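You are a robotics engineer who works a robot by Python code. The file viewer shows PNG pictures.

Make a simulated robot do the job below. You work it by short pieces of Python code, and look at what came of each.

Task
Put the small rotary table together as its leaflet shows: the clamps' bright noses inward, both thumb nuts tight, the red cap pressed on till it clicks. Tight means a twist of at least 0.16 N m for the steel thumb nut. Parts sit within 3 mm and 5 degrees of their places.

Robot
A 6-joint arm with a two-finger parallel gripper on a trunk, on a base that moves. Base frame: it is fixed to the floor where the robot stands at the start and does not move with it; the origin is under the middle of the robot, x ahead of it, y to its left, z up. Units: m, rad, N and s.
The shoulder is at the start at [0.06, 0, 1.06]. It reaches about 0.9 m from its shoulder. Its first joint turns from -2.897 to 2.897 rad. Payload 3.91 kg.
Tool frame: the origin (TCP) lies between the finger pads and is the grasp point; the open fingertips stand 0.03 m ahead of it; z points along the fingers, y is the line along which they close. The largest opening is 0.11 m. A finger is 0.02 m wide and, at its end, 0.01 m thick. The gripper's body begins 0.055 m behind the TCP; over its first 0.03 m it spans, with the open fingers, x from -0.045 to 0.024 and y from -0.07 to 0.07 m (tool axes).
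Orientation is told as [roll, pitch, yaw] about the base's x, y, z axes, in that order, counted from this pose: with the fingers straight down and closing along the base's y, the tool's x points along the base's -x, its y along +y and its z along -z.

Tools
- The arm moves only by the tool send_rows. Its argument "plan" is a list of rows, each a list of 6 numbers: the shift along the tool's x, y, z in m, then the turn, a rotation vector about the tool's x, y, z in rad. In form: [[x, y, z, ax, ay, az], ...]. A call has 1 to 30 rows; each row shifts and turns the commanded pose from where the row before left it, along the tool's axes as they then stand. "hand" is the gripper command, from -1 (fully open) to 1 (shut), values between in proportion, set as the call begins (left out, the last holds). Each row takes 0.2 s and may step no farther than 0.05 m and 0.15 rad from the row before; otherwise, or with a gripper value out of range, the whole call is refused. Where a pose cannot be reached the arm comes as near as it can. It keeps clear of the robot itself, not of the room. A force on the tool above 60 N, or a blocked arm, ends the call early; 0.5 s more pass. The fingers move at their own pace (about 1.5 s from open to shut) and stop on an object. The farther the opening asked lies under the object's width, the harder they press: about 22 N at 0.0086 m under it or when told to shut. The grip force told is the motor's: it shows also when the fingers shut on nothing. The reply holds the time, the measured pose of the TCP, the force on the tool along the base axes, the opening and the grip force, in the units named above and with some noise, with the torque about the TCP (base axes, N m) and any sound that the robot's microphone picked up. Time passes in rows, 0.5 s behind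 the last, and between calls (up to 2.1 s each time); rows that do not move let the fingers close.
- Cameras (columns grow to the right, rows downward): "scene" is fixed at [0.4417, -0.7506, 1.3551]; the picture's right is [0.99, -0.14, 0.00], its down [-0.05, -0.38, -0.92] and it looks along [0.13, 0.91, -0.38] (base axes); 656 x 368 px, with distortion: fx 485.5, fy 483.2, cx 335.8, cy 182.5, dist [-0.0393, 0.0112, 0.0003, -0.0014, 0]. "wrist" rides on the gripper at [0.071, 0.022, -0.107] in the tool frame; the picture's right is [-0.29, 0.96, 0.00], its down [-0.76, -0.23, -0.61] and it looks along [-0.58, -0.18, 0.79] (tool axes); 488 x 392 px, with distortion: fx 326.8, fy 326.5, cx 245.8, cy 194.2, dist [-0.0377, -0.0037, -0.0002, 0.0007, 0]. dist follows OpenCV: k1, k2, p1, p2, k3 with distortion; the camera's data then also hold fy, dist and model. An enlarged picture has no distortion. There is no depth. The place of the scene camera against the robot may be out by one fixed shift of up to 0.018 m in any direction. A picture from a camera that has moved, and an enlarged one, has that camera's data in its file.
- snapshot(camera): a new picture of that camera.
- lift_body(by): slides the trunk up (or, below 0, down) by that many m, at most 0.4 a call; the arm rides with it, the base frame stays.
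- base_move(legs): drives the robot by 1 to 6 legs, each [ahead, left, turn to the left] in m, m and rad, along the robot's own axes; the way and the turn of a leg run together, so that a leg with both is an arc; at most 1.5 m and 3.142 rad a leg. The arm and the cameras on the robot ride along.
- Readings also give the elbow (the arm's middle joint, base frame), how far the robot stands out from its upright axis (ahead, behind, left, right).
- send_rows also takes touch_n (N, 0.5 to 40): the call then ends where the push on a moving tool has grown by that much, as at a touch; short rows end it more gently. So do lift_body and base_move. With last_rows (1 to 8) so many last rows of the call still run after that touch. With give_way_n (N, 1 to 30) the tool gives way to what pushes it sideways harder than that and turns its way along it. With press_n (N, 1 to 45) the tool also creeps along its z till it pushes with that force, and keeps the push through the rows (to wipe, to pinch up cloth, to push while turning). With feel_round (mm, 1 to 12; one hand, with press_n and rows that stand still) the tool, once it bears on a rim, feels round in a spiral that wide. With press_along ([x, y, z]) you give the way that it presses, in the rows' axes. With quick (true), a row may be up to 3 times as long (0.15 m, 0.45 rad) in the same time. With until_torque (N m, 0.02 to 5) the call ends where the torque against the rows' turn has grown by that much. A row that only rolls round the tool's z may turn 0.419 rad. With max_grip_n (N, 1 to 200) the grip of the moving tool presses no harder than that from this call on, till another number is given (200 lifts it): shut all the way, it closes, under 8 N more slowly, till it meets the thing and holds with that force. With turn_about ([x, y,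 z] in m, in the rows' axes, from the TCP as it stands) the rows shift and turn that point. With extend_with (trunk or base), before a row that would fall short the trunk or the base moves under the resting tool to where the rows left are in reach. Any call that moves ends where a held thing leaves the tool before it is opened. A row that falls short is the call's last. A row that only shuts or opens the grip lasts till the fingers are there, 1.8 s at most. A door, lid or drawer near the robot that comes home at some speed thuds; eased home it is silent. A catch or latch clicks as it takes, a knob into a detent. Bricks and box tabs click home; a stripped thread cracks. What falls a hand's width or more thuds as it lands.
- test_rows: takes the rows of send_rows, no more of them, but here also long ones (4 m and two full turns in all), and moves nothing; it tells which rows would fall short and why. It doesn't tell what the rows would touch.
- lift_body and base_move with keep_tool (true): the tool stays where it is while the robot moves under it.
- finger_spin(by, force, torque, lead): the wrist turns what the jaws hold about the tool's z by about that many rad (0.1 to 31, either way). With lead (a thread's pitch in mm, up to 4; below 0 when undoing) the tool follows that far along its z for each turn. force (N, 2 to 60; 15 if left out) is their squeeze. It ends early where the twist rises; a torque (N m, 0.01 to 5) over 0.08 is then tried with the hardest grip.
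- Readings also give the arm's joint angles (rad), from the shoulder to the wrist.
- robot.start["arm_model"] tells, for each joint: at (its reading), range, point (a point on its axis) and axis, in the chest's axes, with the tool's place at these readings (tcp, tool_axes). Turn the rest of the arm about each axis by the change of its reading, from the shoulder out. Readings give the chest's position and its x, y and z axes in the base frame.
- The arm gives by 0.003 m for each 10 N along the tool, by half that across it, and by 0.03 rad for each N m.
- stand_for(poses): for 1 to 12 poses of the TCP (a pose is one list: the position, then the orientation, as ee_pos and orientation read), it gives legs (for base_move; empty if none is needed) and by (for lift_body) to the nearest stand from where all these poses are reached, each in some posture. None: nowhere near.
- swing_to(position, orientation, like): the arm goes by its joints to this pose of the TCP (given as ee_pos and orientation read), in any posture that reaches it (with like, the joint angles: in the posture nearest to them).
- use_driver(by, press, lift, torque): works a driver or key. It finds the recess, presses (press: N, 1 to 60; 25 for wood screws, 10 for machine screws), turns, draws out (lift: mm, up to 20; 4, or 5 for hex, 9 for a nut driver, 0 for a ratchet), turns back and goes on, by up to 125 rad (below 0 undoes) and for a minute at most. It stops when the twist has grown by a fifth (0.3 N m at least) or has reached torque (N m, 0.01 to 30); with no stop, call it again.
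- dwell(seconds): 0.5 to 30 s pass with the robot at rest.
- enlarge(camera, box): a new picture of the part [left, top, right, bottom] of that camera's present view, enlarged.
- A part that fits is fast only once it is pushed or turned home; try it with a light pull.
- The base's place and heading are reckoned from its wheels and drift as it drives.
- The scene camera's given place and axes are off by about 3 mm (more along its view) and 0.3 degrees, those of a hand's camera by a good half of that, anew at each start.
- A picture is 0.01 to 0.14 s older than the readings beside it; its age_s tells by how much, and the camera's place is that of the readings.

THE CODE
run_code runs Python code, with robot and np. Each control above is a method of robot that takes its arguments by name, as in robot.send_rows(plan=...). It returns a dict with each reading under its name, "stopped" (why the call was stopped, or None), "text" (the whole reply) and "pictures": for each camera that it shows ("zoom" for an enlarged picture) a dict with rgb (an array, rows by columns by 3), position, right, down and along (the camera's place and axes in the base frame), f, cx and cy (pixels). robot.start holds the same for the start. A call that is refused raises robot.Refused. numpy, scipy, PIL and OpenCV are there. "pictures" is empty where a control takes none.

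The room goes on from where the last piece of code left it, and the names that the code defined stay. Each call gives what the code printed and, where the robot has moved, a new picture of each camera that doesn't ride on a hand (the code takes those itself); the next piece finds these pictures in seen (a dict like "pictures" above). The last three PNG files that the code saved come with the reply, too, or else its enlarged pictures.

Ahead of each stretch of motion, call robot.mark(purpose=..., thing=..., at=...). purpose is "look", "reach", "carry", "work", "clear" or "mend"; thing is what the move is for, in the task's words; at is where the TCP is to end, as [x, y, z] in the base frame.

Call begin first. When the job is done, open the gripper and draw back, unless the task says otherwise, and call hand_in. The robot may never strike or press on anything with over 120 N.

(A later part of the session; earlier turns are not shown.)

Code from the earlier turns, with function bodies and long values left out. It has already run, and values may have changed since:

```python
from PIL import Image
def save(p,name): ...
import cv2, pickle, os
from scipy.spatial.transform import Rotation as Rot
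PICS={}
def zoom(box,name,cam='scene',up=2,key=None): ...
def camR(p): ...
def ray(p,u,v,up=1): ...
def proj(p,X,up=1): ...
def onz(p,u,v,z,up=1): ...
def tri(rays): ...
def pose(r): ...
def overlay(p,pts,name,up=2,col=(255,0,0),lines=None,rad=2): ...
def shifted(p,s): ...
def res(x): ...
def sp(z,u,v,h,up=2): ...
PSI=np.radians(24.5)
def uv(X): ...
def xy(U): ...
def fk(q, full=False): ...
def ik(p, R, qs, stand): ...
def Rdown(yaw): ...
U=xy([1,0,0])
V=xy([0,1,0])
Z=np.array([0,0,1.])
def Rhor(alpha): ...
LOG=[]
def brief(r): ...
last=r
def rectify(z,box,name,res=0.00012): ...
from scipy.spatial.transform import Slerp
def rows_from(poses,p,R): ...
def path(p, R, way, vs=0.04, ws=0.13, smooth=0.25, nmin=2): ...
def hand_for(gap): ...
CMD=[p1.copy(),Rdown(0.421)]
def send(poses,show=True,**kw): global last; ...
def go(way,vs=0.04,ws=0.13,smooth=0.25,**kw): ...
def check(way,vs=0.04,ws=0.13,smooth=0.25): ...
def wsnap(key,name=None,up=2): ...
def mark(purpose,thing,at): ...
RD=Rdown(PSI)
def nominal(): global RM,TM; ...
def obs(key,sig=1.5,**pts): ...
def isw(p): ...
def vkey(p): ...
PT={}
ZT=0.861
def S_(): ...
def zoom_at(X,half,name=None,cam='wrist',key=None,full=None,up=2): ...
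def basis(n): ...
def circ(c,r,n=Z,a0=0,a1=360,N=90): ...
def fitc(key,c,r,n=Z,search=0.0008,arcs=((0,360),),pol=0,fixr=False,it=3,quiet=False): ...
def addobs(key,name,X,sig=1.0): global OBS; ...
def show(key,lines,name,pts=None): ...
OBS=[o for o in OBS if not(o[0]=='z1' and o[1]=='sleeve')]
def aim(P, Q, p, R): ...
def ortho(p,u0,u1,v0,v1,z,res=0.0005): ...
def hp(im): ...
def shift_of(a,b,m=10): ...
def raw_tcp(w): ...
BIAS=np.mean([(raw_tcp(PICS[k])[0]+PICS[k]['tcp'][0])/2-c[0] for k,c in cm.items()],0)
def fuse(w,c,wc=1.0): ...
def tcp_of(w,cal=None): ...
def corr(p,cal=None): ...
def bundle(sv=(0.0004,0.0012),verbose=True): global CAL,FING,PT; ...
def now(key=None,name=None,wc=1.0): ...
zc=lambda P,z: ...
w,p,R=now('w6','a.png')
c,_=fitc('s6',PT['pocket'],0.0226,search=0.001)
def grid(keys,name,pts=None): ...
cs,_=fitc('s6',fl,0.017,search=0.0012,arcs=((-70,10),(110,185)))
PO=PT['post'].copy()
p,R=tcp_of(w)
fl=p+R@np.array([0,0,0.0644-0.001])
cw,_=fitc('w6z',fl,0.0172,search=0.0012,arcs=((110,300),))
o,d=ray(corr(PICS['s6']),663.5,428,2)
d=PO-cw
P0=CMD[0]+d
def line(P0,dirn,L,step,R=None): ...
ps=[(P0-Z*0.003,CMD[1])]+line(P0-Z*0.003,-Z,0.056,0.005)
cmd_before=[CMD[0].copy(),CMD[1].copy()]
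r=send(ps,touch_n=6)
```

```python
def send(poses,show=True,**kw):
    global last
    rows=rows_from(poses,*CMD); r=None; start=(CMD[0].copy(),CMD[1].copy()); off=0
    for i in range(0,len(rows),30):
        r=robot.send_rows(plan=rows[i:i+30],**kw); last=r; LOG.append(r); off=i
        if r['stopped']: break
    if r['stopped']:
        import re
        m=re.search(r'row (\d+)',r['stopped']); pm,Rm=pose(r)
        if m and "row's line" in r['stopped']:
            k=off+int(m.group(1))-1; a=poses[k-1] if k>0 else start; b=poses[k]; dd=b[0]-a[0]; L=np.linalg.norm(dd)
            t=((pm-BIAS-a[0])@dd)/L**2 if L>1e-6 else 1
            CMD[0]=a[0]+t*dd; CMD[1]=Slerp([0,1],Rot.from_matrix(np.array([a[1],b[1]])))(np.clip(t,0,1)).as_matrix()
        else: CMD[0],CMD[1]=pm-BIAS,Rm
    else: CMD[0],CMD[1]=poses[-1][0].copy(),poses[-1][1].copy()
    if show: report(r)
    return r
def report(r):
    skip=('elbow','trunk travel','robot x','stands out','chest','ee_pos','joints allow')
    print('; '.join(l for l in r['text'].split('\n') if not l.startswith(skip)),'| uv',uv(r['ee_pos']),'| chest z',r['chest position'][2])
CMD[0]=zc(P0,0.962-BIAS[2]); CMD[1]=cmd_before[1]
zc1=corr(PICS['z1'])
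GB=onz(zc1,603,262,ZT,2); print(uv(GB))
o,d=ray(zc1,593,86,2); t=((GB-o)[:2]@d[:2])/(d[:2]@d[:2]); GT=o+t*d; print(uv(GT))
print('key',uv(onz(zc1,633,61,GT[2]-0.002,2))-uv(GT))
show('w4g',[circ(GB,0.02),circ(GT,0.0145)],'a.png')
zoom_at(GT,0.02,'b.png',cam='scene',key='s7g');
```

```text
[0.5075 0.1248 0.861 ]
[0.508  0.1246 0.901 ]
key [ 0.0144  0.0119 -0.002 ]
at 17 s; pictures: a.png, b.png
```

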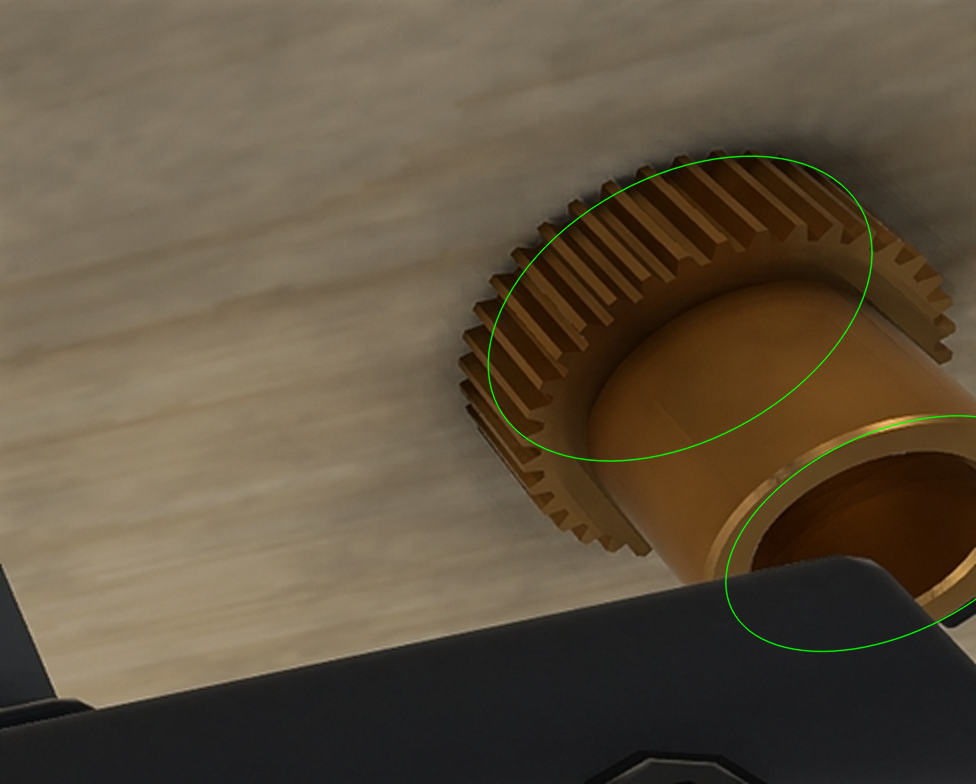

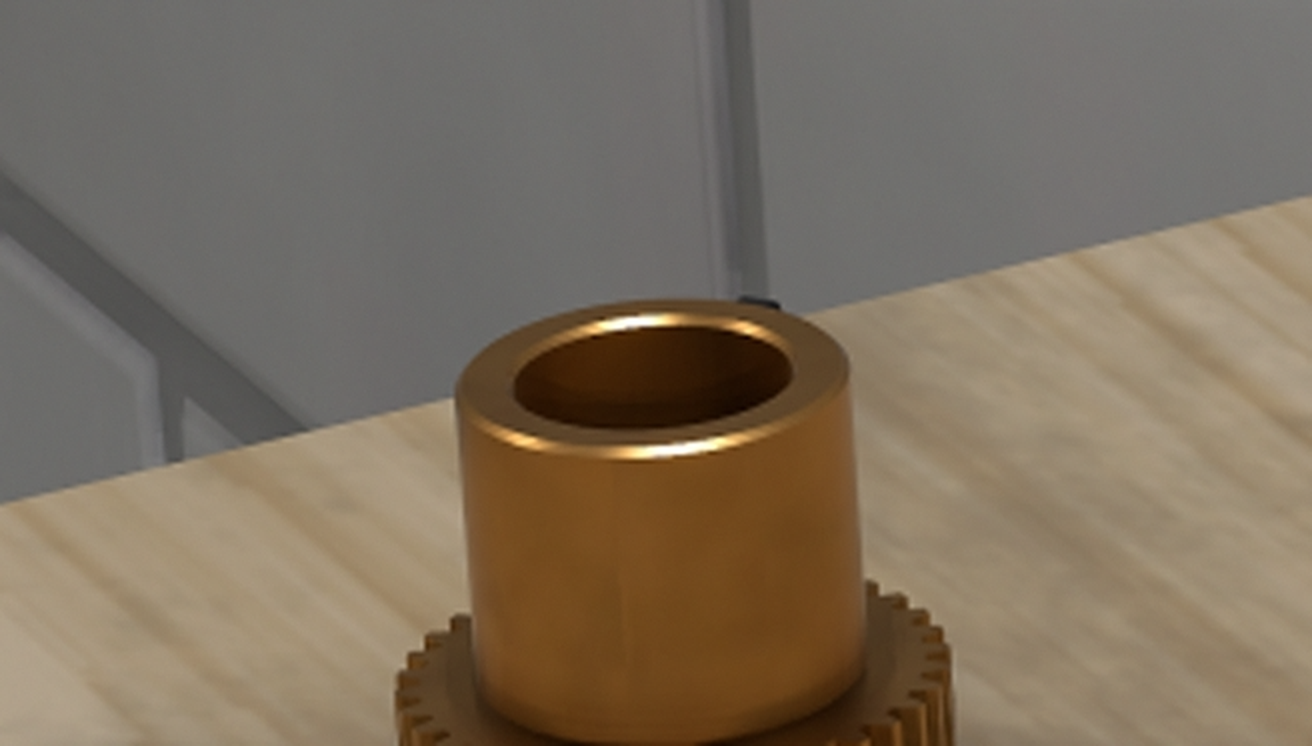

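```python
def Ry(deg): return Rdown(PSI+np.radians(deg))
mark('clear','brass sleeve',CMD[0]+[0,0,0.035])
GT=xy([0.506,0.122,0.901])
way=[(CMD[0]+[0,0,0.04],RD),(xy([0.504,-0.06,1.01]),Ry(-30)),(zc(GT,0.975),Ry(-98)),(zc(GT,0.955),Ry(-105))]
check(way,ws=0.14)
mark('reach','bronze gear',zc(GT,0.919))
ps=[tuple(CMD)]+path(*CMD,way,vs=0.03,ws=0.14)
r=send(ps,hand=hand_for(0.052))
w,p,R=now('w8','a.png'); zoom_at(GT-[0,0,.008],0.03,'b.png',key='w8g',full=w); zoom_at(PO,0.045,'c.png',cam='scene',key='s8');
```

```text
16 rows every row is in reach
t: 21.6; orientation: [0.002, -0.002, -1.404]; wrist_force: [0.2, -0.4, -0.2]; torque: [-0.02, -0.02, 0.04]; finger_gap: 0.0517; grasp_force: 0.1; joint angles: [-0.956, 0.969, 0.0, 0.913, -0.003, 1.258, 2.782] | uv [0.5062 0.1223 0.9531] | chest z 1.0586
tcp uv [0.5054 0.1218 0.9534] vs cmd mm [-0.6409 -0.1956 -1.6428] rot mrad [-1.5098 -3.1371  1.0984]
at 22 s; pictures: scene, a.png, b.png, c.png
```

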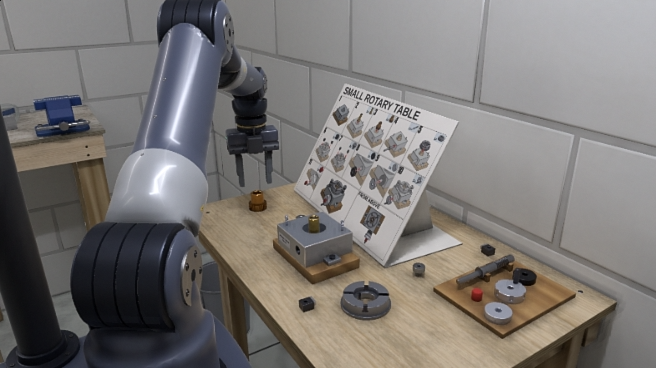

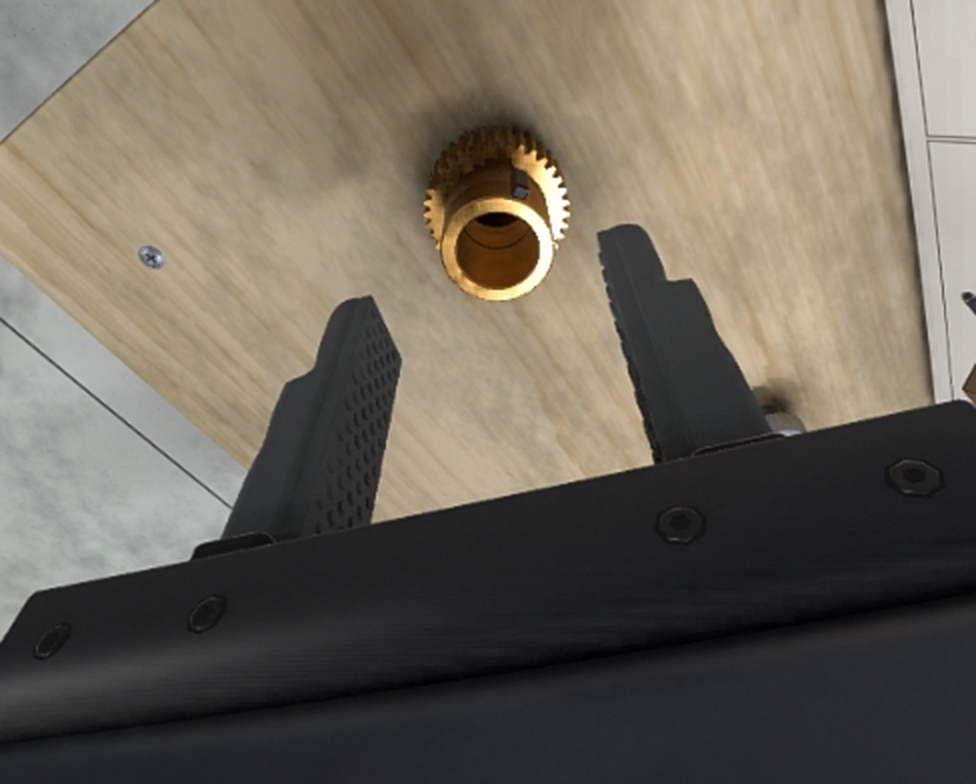

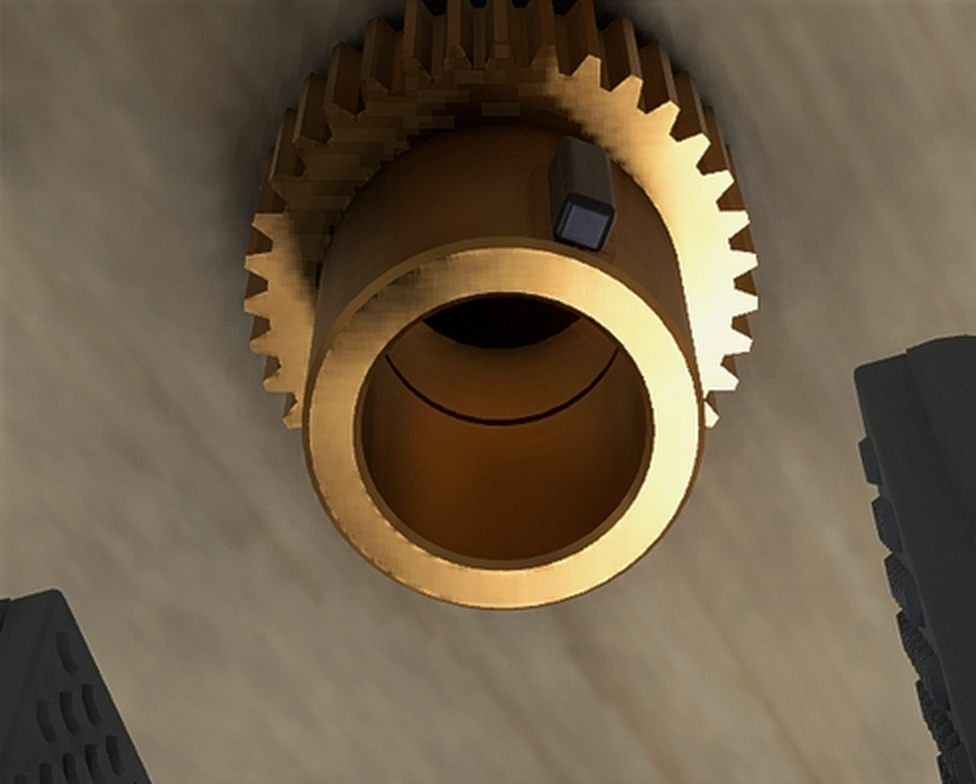

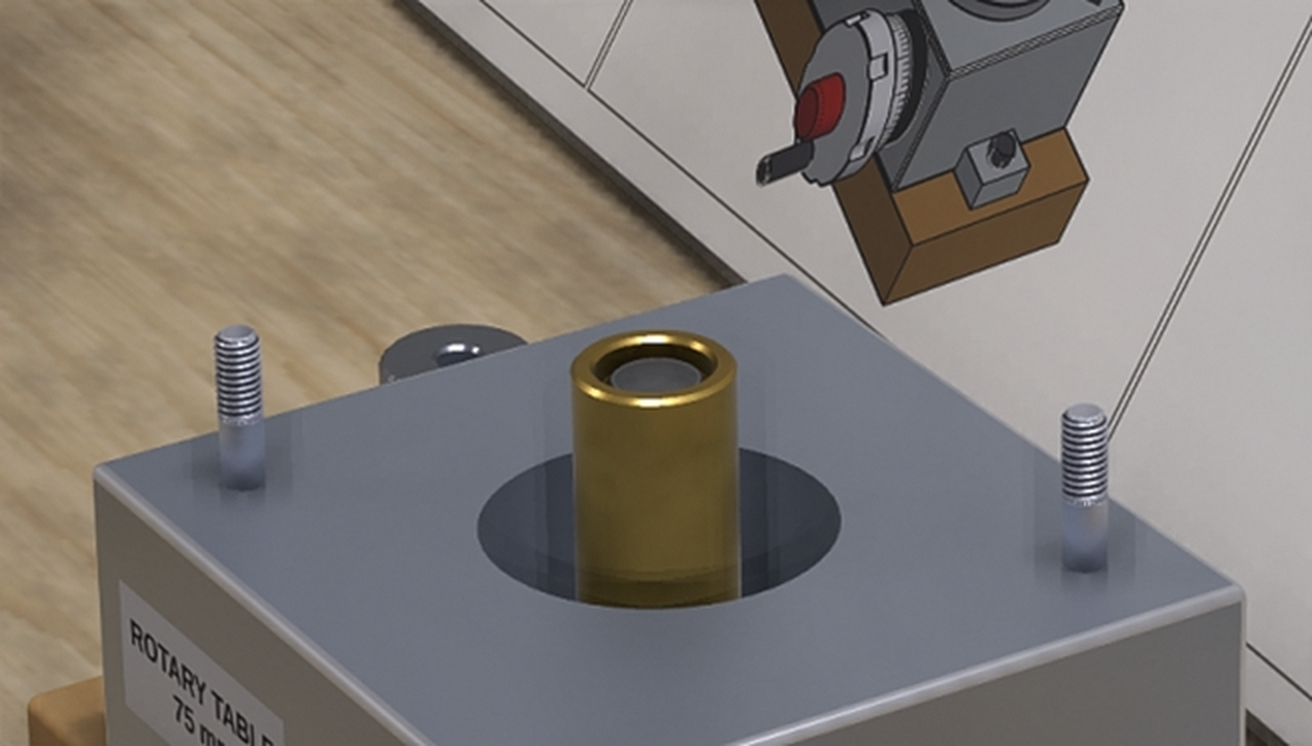

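```python
c1,r1=fitc('w8g',GT,0.0143,search=0.0012,pol=-1); addobs('w8g','gear',c1,1.5)
c2,r2=fitc('w8g',c1,0.011,search=0.0008,pol=1)
obs('s7g',2.5,gear=(653,372)); obs('z1',1.5,gear=(593,86))
zoom_at(onz(corr(w),151,257,ZT,2),0.012,None,key='w8scr',full=w)
grid(['w8scr'],'a.png')
bundle(verbose=False); GT=PT['gear']; print(uv(GT))
k=onz(corr(PICS['w8g']),584,226,GT[2]-0.003,2); kk=uv(k)-uv(GT); print(kk,np.degrees(np.arctan2(kk[1],kk[0])))
show('w8g',[circ(GT,r1),circ(zc(GT,ZT+0.016),0.0215),circ(zc(GT,ZT),0.0215)],'b.png')
```

```text
w8g c [507.0433 121.8471 901.    ] r 14.53 inl 0.91
w8g c [507.0198 121.8594 901.    ] r 11.26 inl 1.00
cost 28.3 n 101 scene [-0.0006  0.0091 -0.0017 -0.0067 -0.0066 -0.0062] wrist [ 0.0023 -0.0003  0.0007 -0.0033 -0.0027  0.0002] fing [0.0098 0.0008 0.0282]
big [('w3p', 'post', [0.7, 3.1])]
[0.5072 0.1223 0.9021]
[ 0.0126  0.0096 -0.003 ] 37.295971224504946
at 22 s; pictures: a.png, b.png
```

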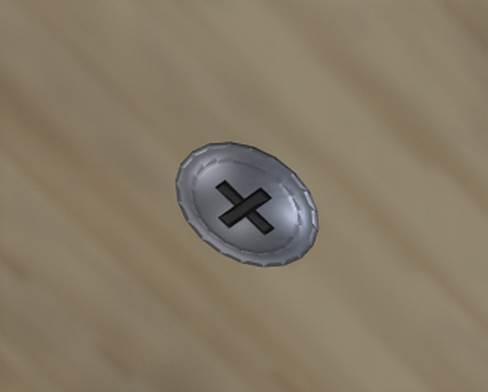

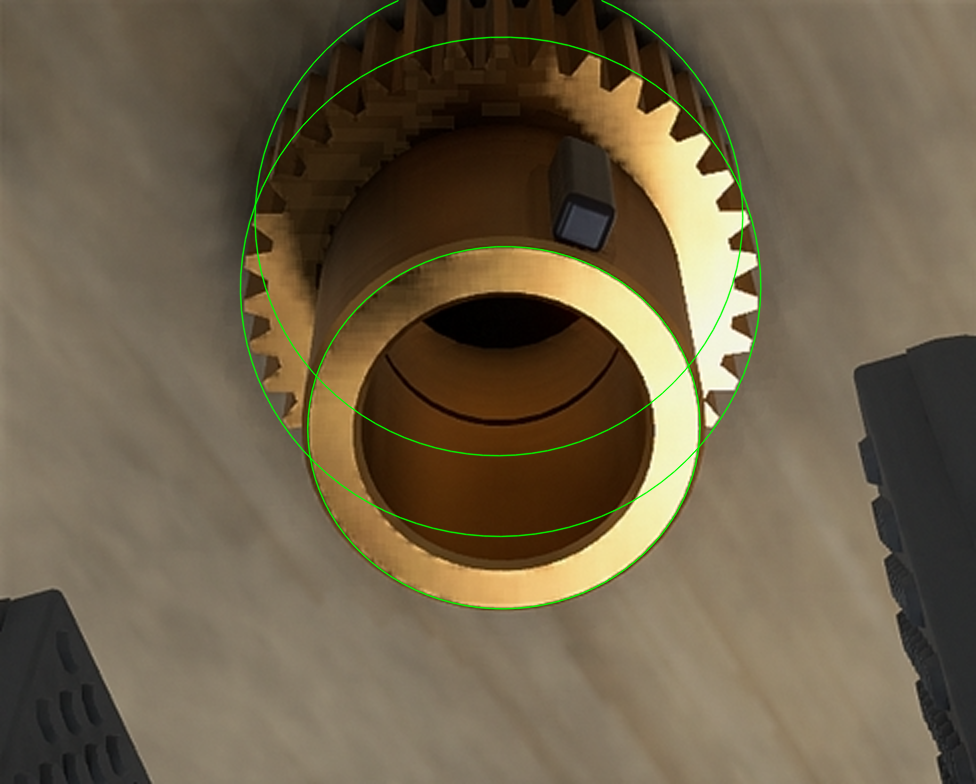

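```python
TIP=FING[2]; p,R=tcp_of(w)
def aim(P,Q,p,R): return (P-(p-CMD[0]), Q@R.T@CMD[1])
r=go([(aim(GT+[0,0,TIP-0.0105],CMD[1],p,R)[0],CMD[1])],vs=0.015)
r=send([tuple(CMD)],hand=1.0)
w,p,R=now('w9'); zoom_at(GT-[0,0,.008],0.03,'b.png',key='w9g',full=w)
c1,r1=fitc('w9g',GT,0.01126,search=0.001,pol=1); print('in tool',R.T@(c1-p))
```

```text
t: 22.7; orientation: [0.003, -0.001, -1.4]; wrist_force: [-0.5, 0.2, 0.5]; torque: [0.0, -0.02, -0.01]; finger_gap: 0.0517; grasp_force: 0.1; joint angles: [-0.955, 1.016, 0.0, 0.934, -0.003, 1.19, 2.779] | uv [0.5062 0.1221 0.9196] | chest z 1.0586
t: 23.5; orientation: [0.002, -0.003, -1.4]; wrist_force: [0.5, 0.0, -0.2]; mean force: [0.19, -0.1, 0.12]; torque: [0.0, 0.03, 0.0]; finger_gap: 0.0293; grasp_force: 22.4; joint angles: [-0.955, 1.016, 0.0, 0.93, -0.003, 1.196, 2.779] | uv [0.5064 0.1222 0.92  ] | chest z 1.0586
tcp uv [0.5069 0.1224 0.92  ] vs cmd mm [-1.0408 -0.0229 -1.3907] rot mrad [-2.3327 -2.7711  3.6775]
w9g c [506.8237 122.7189 902.081 ] r 11.22 inl 0.75
in tool [ 0.0003 -0.0002  0.0179]
at 24 s; pictures: scene, b.png
```

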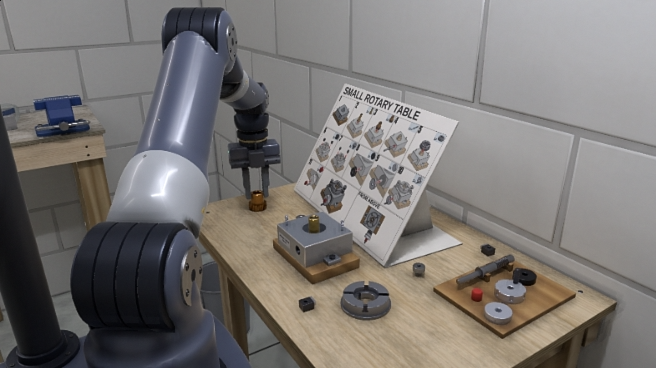

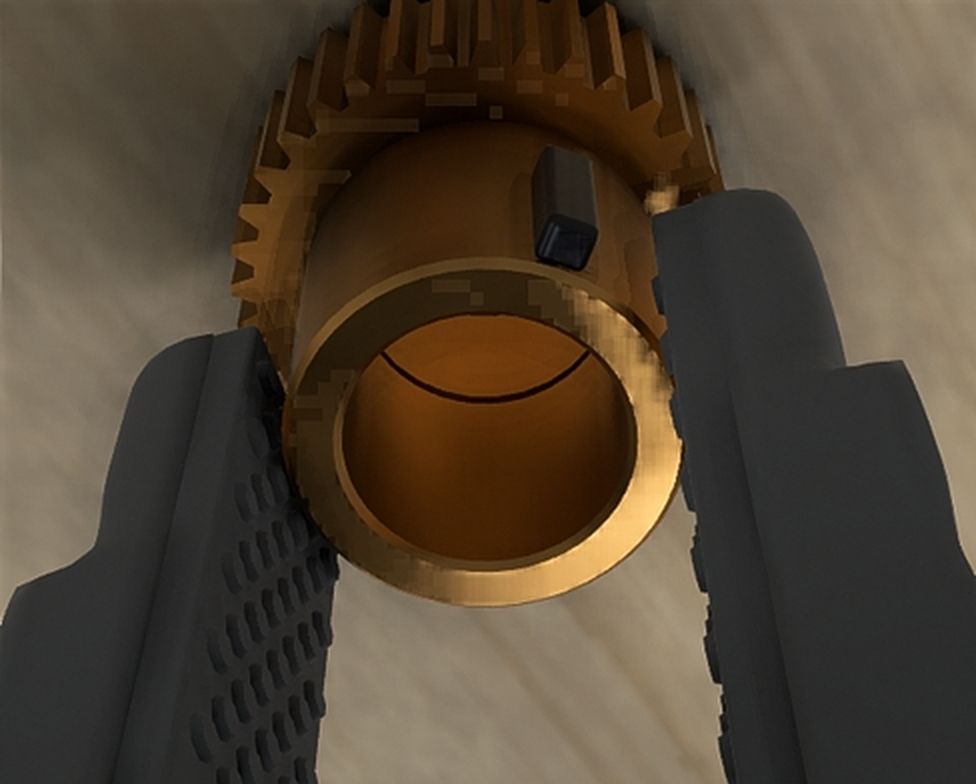

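```python
k=onz(corr(PICS['w9g']),567,245,GT[2]-0.003,2); kk=uv(k)-uv(c1); ka=np.degrees(np.arctan2(kk[1],kk[0])); print(kk,ka)
KEYT=R.T@(k-c1)
yawp=-104.8+180-ka; print(yawp)
mark('carry','bronze gear',zc(PO,0.9585))
tg=zc(PO,0.955+0.059)-BIAS
way=[(CMD[0]+[0,0,0.05],Ry(-100)),(xy([0.505,0.02,1.035]),Ry(-45)),(tg+[0,0,0.02],Ry(yawp-3)),(tg,Ry(yawp))]
ps=path(*CMD,way,vs=0.03,ws=0.14); print(np.array([uv(q[0]) for q in ps]))
r=send(ps)
w,p,R=now('w10','a.png'); zoom_at(PO+[0,0,0.01],0.04,'b.png',key='w10z',full=w); zoom_at(PO+[0,0,0.015],0.045,'c.png',cam='scene',key='s10');
```

```text
[ 0.0127  0.0095 -0.003 ] 37.002357118053105
38.1976428819469
[[ 0.5079  0.1225  0.9311]
 [ 0.5079  0.121   0.9559]
 [ 0.5077  0.1133  0.9748]
 [ 0.5073  0.0997  0.9855]
 [ 0.5068  0.085   0.9947]
 [ 0.5064  0.0703  1.0038]
 [ 0.506   0.0555  1.0129]
 [ 0.5056  0.0408  1.0221]
 [ 0.5052  0.0259  1.0302]
 [ 0.505   0.0102  1.0343]
 [ 0.5049 -0.0063  1.0349]
 [ 0.5049 -0.0228  1.0348]
 [ 0.5048 -0.0394  1.0348]
 [ 0.5048 -0.056   1.0347]
 [ 0.5048 -0.0725  1.0347]
 [ 0.5047 -0.0891  1.0346]
 [ 0.5047 -0.1056  1.0345]
 [ 0.5046 -0.1222  1.0345]
 [ 0.5046 -0.1375  1.0323]
 [ 0.5046 -0.148   1.0241]
 [ 0.5046 -0.148   1.0144]]
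t: 28.1; orientation: [-0.006, 0.002, 1.095]; wrist_force: [-1.1, 0.5, -1.9]; torque: [0.0, -0.04, -0.02]; finger_gap: 0.0293; grasp_force: 21.9; joint angles: [-0.562, 0.426, 0.0, 1.637, -0.005, 1.079, -0.11] | uv [ 0.5035 -0.1476  1.0133] | chest z 1.0607
tcp uv [ 0.5037 -0.1484  1.0136] vs cmd mm [-0.8422 -0.3624 -0.838 ] rot mrad [-3.3795 -3.9158  0.8122]
at 28 s; pictures: scene, a.png, b.png, c.png
```

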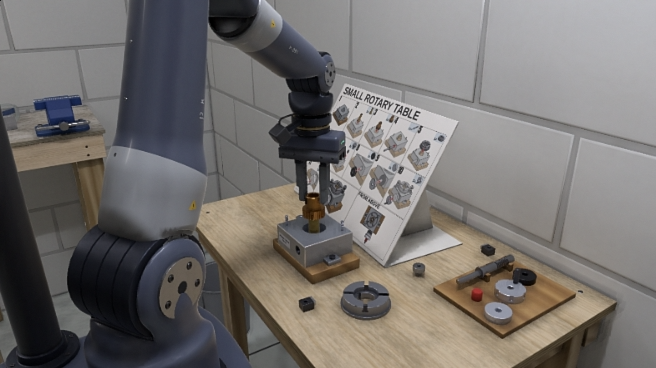

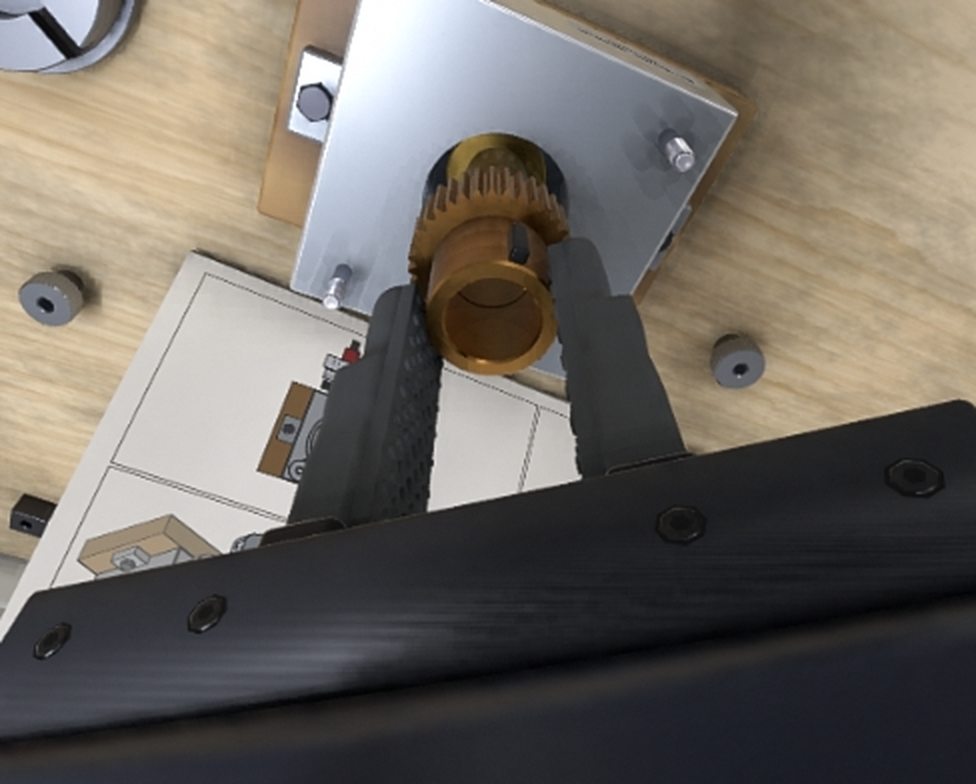

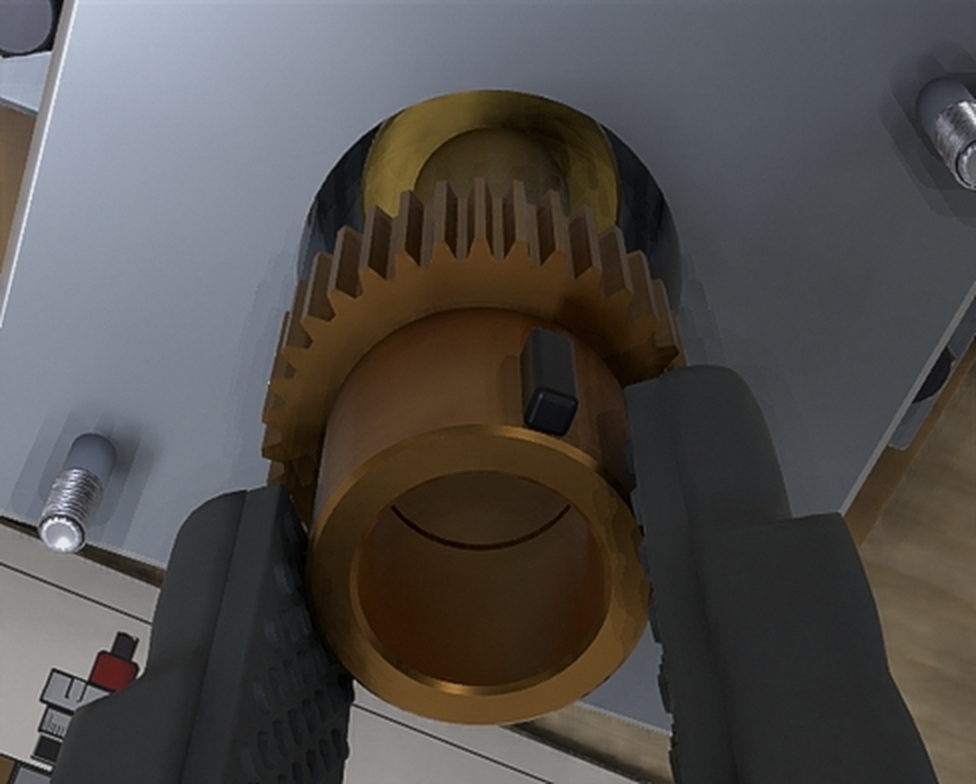

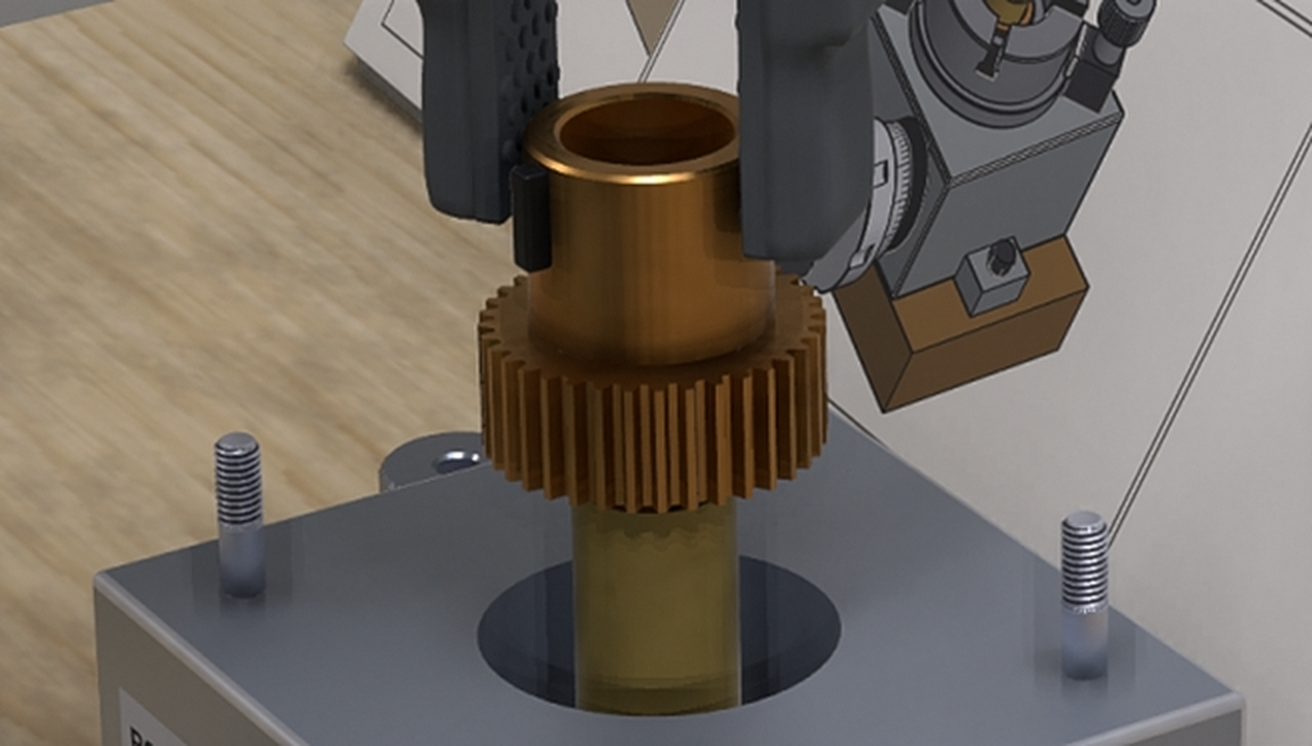

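```python
def marks(tag,w,names,name='a.png',half=0.008):
    ks=[]; ims=[]
    for n in names:
        z=zoom_at(PT[n],half,None,key=tag+n,full=w)
        if z is None: continue
        u,v=proj(corr(z),PT[n])[0]; s=z['f']*half/np.linalg.norm(PT[n]-corr(z)['position'])
        MK[tag+n]=(u,v,s); M=np.array([[150/s,0,150-u*150/s],[0,150/s,150-v*150/s]])
        im=cv2.warpAffine(z['rgb'],M,(300,300),flags=cv2.INTER_CUBIC); cv2.circle(im,(150,150),2,(255,0,0),-1); cv2.putText(im,n,(3,14),0,0.5,(0,255,0),1); ims.append(im)
    Image.fromarray(np.hstack(ims)).save(name)
MK={}
def pick(tag,sig=1.0,**pts):
    for n,(x,y) in pts.items():
        u,v,s=MK[tag+n]; x=x%300; q=np.array([u+(x-150)*s/150,v+(y-150)*s/150])*2+.5
        OBS.append((tag+n,n,q,sig*max(1.0,2*s/150*2.5)))
marks('w10',w,['stud1','stud2','nut1','nut2','boltR'])
zoom_at(xy([0.80,-0.32,0.87]),0.04,'b.png',key='w10cb',full=w)
c,_=fitc('w10z',PT['pocket'],0.0226,search=0.001,arcs=((150,300),),fixr=True); addobs('w10z','pocket',c,1.5)
```

```text
w10z c [ 504.1124 -147.7804  927.2272] r 22.60 inl 0.96
at 28 s; pictures: a.png, b.png
```

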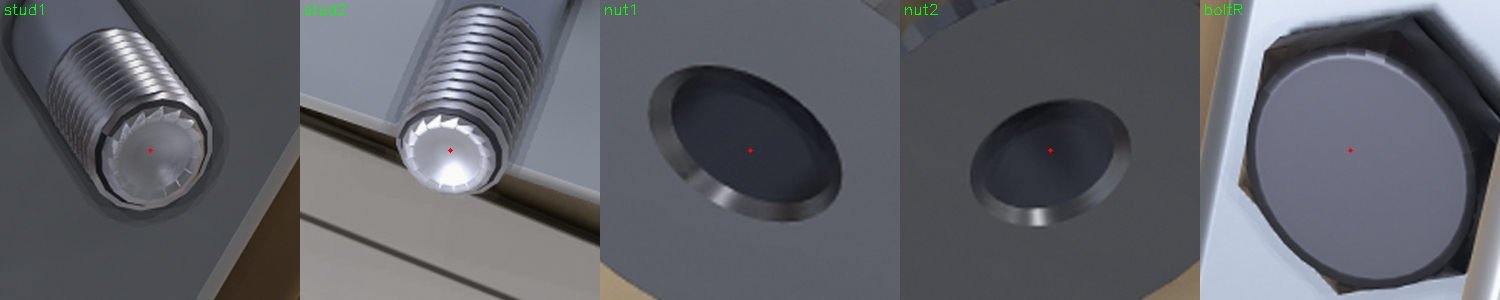

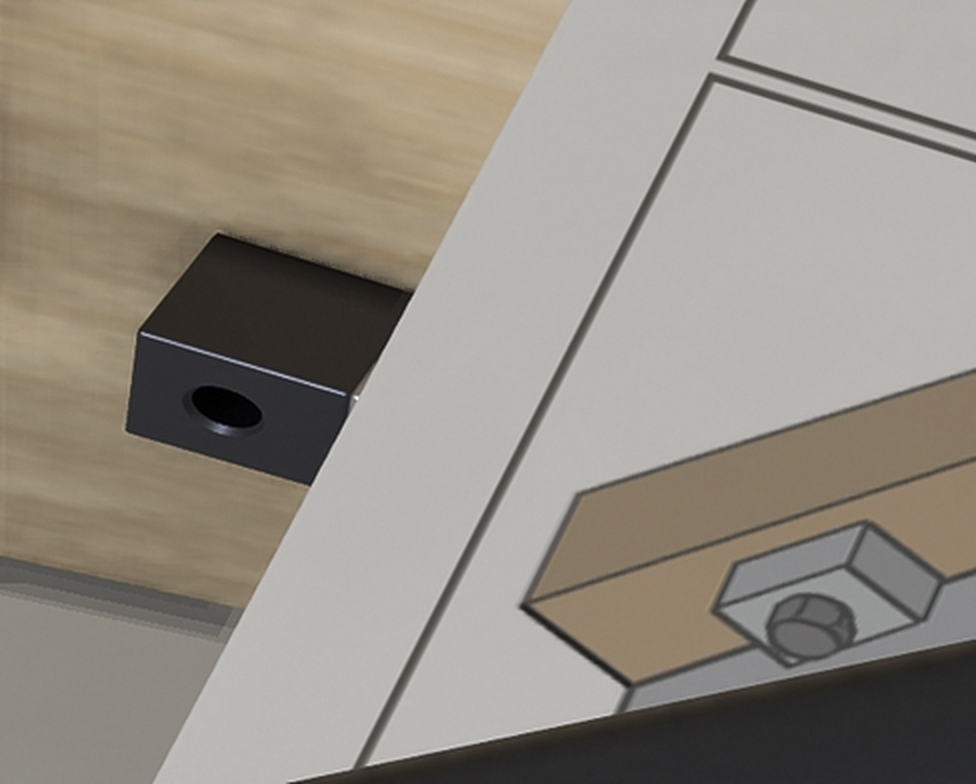

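```python
pick('w10',stud1=(154,158),stud2=(450,158),nut1=(746,143),nut2=(1050,162),boltR=(1361,167))
obs('w10cb',2,clampB=(223,411)); obs('z4',2,clampB=(605,92)); obs('z6',2,clampB=(1114,193))
bundle(verbose=False)
PO=PT['post'].copy(); PO[:2]=(PT['post'][:2]+PT['pocket'][:2])/2
p,R=tcp_of(w); gt=p+R@np.array([0.0003,-0.0002,0.0179])
c1,r1=fitc('w10z',gt,0.01126,search=0.0006)
print('in tool',R.T@(c1-p)); gb=c1+R@np.array([0,0,0.041]); print('gear bottom',uv(gb),'post',uv(PO),'clampB',uv(PT['clampB']),'rot',Rot.from_matrix(R@CMD[1].T).as_rotvec()*1000, 'vs cmd',uv(p-CMD[0]))
show('s10',[circ(gb,0.021),circ(gb+[0,0,.016],0.021),circ(c1,0.0145),circ(zc(PO,0.93),.0101)],'a.png')
```

```text
cost 32.1 n 116 scene [-0.0008  0.0089 -0.0017 -0.0067 -0.0068 -0.0066] wrist [ 0.0022 -0.0003  0.0007 -0.0038 -0.0025  0.0004] fing [0.0098 0.0008 0.0282]
big [('w2h', 'boltR', [1.6, 3.8]), ('w3p', 'post', [0.7, 3.2])]
w10z c [ 503.4782 -148.8659  995.4058] r 11.20 inl 0.97
in tool [ 0.0003 -0.0001  0.0179]
gear bottom [ 0.5036 -0.1491  0.9544] post [ 0.5039 -0.148   0.9471] clampB [ 0.7981 -0.3231  0.8752] rot [-3.732  -4.1296  2.1153] vs cmd [-0.001  -0.0004 -0.0011]
at 28 s; pictures: a.png
```

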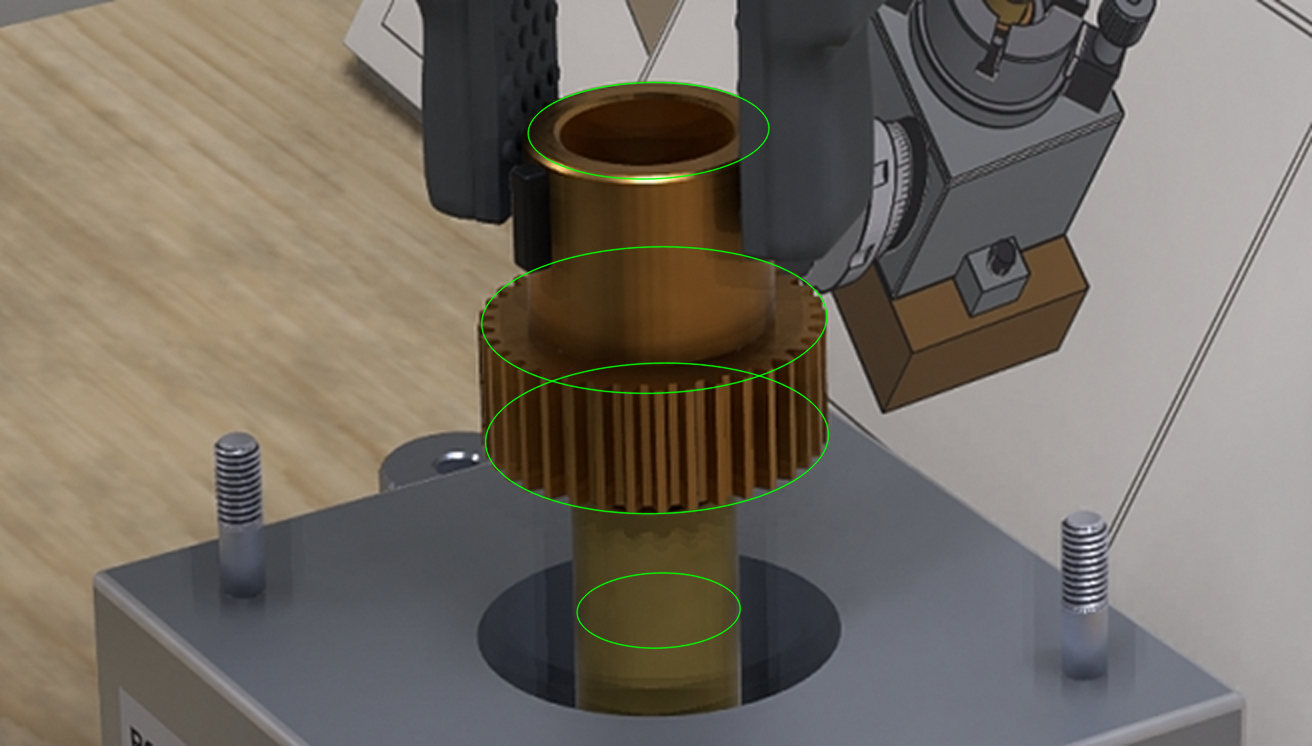

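```python
def align(pt_tool,ax_tool,P,A,p,R,yaw=0.0):
    a=R@ax_tool; v=np.cross(a,A); dR=Rot.from_rotvec(np.array(A)*yaw).as_matrix()@Rot.from_rotvec(v/max(np.linalg.norm(v),1e-12)*np.arctan2(np.linalg.norm(v),a@A)).as_matrix()
    Rn=dR@R; pn=P-Rn@pt_tool
    return CMD[0]+(pn-p), dR@CMD[1]
p9,R9=tcp_of(PICS['w9']); ax=R9.T@(-Z); pt=R.T@(c1-p)+0.041*ax
P0,Q0=align(pt,ax,zc(PO,0.952),-Z,p,R); print(uv(P0-CMD[0]),Rot.from_matrix(Q0@CMD[1].T).as_rotvec())
ps=[(P0,Q0)]+line(P0,-Z,0.0545,0.005,Q0)
r=send(ps,touch_n=6)
zoom_at(PO,0.045,'c.png',cam='scene',key='s11');
```

```text
[ 0.0004  0.0007 -0.0024] [0.0073 0.005  0.    ]
t: 31.2; orientation: [0.005, -0.006, 1.096]; wrist_force: [0.4, 0.0, -0.5]; torque: [0.01, -0.03, -0.01]; finger_gap: 0.0293; grasp_force: 23.0; joint angles: [-0.559, 0.522, 0.0, 1.695, 0.007, 0.922, -0.12]; stopped in row 12: the force on the tool changed by as much as was asked; the commanded pose now lies on the row's line, as far along as the tool got | uv [ 0.5053 -0.1476  0.9585] | chest z 1.0607
at 31 s; pictures: scene, c.png
```

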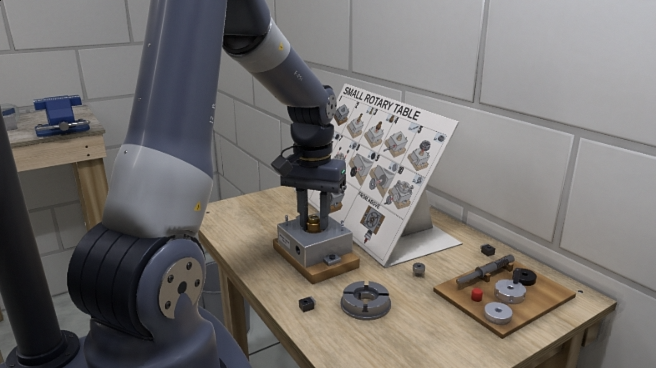

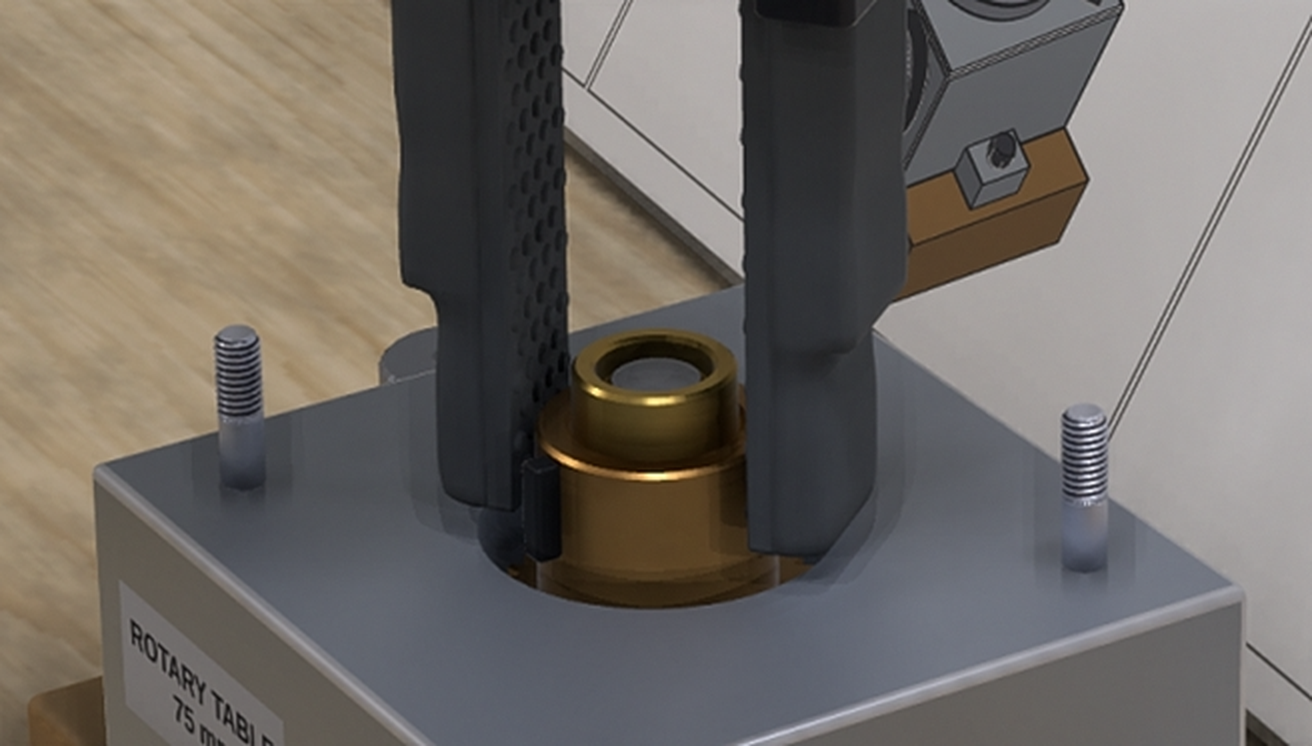

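```python
z4c=corr(PICS['z4']); SE=PT['shaftend']; print('end',uv(SE),'hole',uv(PT['hole']))
for n,q in dict(collar=(487,403),far=(886,222),postnear_top=(594,421),postfar_top=(881,296)).items(): print(n,uv(onz(z4c,*q,SE[2],2)))
for n,q in dict(postnear_bot=(584,525),postfar_bot=(867,394)).items(): print(n,uv(onz(z4c,*q,0.869,2)))
for k in('w0a',): pass
for k in('w3hole','w2h1','z2'): fitc(k,PT['hole'],0.0085,n=U,search=0.001)
def cyl(c0,ax,r,p):
    # silhouette lines and end circles
    a=c0[0]; b=c0[1]; d=np.cross(ax,a-p['position']); d/=np.linalg.norm(d)
    return [circ(a,r,ax),circ(b,r,ax),np.array([a+r*d,b+r*d]),np.array([a-r*d,b-r*d])]
FE=onz(z4c,886,222,SE[2],2); ax=(FE-SE)/np.linalg.norm(FE-SE); print(uv(ax),np.linalg.norm(FE-SE))
show('z4',cyl((SE+0.001*ax,SE+0.052*ax),ax,0.005,z4c)+cyl((SE+0.052*ax,SE+0.055*ax),ax,0.0105,z4c)+cyl((SE+0.055*ax,SE+0.139*ax),ax,0.008,z4c),'a.png')
STAND=(0.2400,-0.2878,0.421)
def Rt(th,yaw=0): return Rot.from_rotvec(-V*np.radians(th)).as_matrix()@Ry(yaw) if yaw==0 else Rot.from_euler('z',np.radians(yaw)).as_matrix()@Rt(th)
print(uv(Rt(30)[:,2]))
for th in(20,30):
  for zc_ in(1.06,0.98):
    for P in([.68,-.386,.907],[.33,-.177,.928],[.33,-.177,.99],[.425,-.177,.928]):
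        q,e=ik(xy(P),Rt(th),last['joint angles'],(*STAND,zc_)); print(th,zc_,P,np.round(q,2),round(e,4))
```

```text
end [ 0.6448 -0.3861  0.8866] hole [ 0.4521 -0.1768  0.9092]
collar [ 0.697  -0.3868  0.8866]
far [ 0.7857 -0.3857  0.8866]
postnear_top [ 0.7062 -0.3984  0.8866]
postfar_top [ 0.7678 -0.399   0.8866]
postnear_bot [ 0.7068 -0.3986  0.869 ]
postfar_bot [ 0.7689 -0.3984  0.869 ]
w3hole c [ 452.1244 -177.0302  908.8053] r 8.84 inl 0.97
w2h1 c [ 452.1244 -176.92    909.2544] r 8.80 inl 0.97
z2 c [ 452.1244 -176.2568  908.8842] r 8.73 inl 0.80
[1.     0.0025 0.    ] 0.1408368777784671
[ 0.5    0.    -0.866]
20 1.06 [0.68, -0.386, 0.907] [ 0.05  0.74  0.    1.57  0.04  0.48 -0.09] 0.0
20 1.06 [0.33, -0.177, 0.928] [-1.08  0.24  0.    2.34 -0.69  0.49  1.68] 0.0
20 1.06 [0.33, -0.177, 0.99] [-1.08  0.01  0.    2.27 -0.46  0.74  1.39] 0.0
20 1.06 [0.425, -0.177, 0.928] [-0.76  0.36  0.    2.17 -0.6   0.43  1.28] 0.0
20 0.98 [0.68, -0.386, 0.907] [ 0.05  0.59  0.    1.52  0.03  0.68 -0.07] 0.0
20 0.98 [0.33, -0.177, 0.928] [-1.08 -0.04  0.    2.24 -0.43  0.82  1.35] 0.0
20 0.98 [0.33, -0.177, 0.99] [-1.08 -0.17  0.    2.12 -0.35  1.05  1.23] 0.0
20 0.98 [0.425, -0.177, 0.928] [-0.76  0.13  0.    2.08 -0.37  0.71  1.01] 0.0
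30 1.06 [0.68, -0.386, 0.907] [ 0.05  0.72  0.    1.69  0.14  0.21 -0.18] 0.0
30 1.06 [0.33, -0.177, 0.928] [-1.22  0.28  0.    2.39 -1.1   0.55  2.2 ] 0.0
30 1.06 [0.33, -0.177, 0.99] [-1.22  0.02  0.    2.32 -0.76  0.75  1.77] 0.0
30 1.06 [0.425, -0.177, 0.928] [-0.85  0.37  0.    2.24 -1.19  0.42  1.93] 0.0
30 0.98 [0.68, -0.386, 0.907] [ 0.05  0.55  0.    1.65  0.07  0.42 -0.11] 0.0
30 0.98 [0.33, -0.177, 0.928] [-1.22 -0.03  0.    2.3  -0.7   0.81  1.69] 0.0
30 0.98 [0.33, -0.177, 0.99] [-1.22 -0.19  0.    2.18 -0.58  1.03  1.49] 0.0
30 0.98 [0.425, -0.177, 0.928] [-0.85  0.11  0.    2.16 -0.7   0.62  1.37] 0.0
at 31 s; pictures: a.png
```

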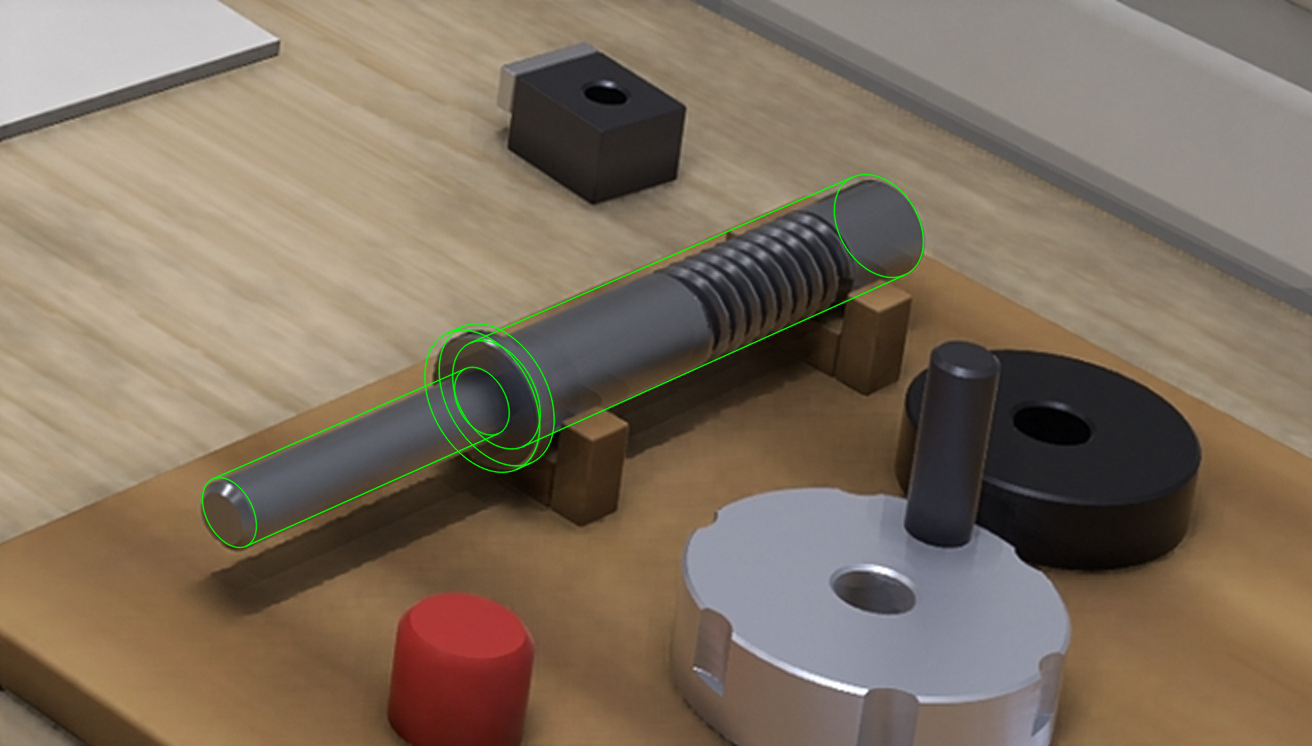

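```python
za=zoom([325,70,470,135],'a.png',key='sleaf1'); zb=zoom([370,215,470,275],'b.png',key='sleaf2')
def boxl(p,R,lo,hi):
    c=np.array([[x,y,z] for x in(lo[0],hi[0]) for y in(lo[1],hi[1]) for z in(lo[2],hi[2])]); E=[(0,1),(2,3),(4,5),(6,7),(0,2),(1,3),(4,6),(5,7),(0,4),(1,5),(2,6),(3,7)]
    return [p+c[list(e)]@R.T for e in E]
p2_,R2_=tcp_of(PICS['w2'])
GB_=[((-.024,-.06,-.077),(.024,.06,-.055)),((-.03,-.06,-.105),(.03,.06,-.077)),((-.045,-.025,-.105),(-.024,.025,-.07)),((0.06,0.0,-.14),(.10,.045,-.10))]
L=sum([boxl(p2_,R2_,*b) for b in GB_],[])+[circ(p2_+Z*h,0.04) for h in(.12,.16)]
overlay(corr(PICS['s_grip2']),None,'c.png',up=2,lines=L)
```

```text
at 31 s; pictures: a.png, b.png, c.png
```

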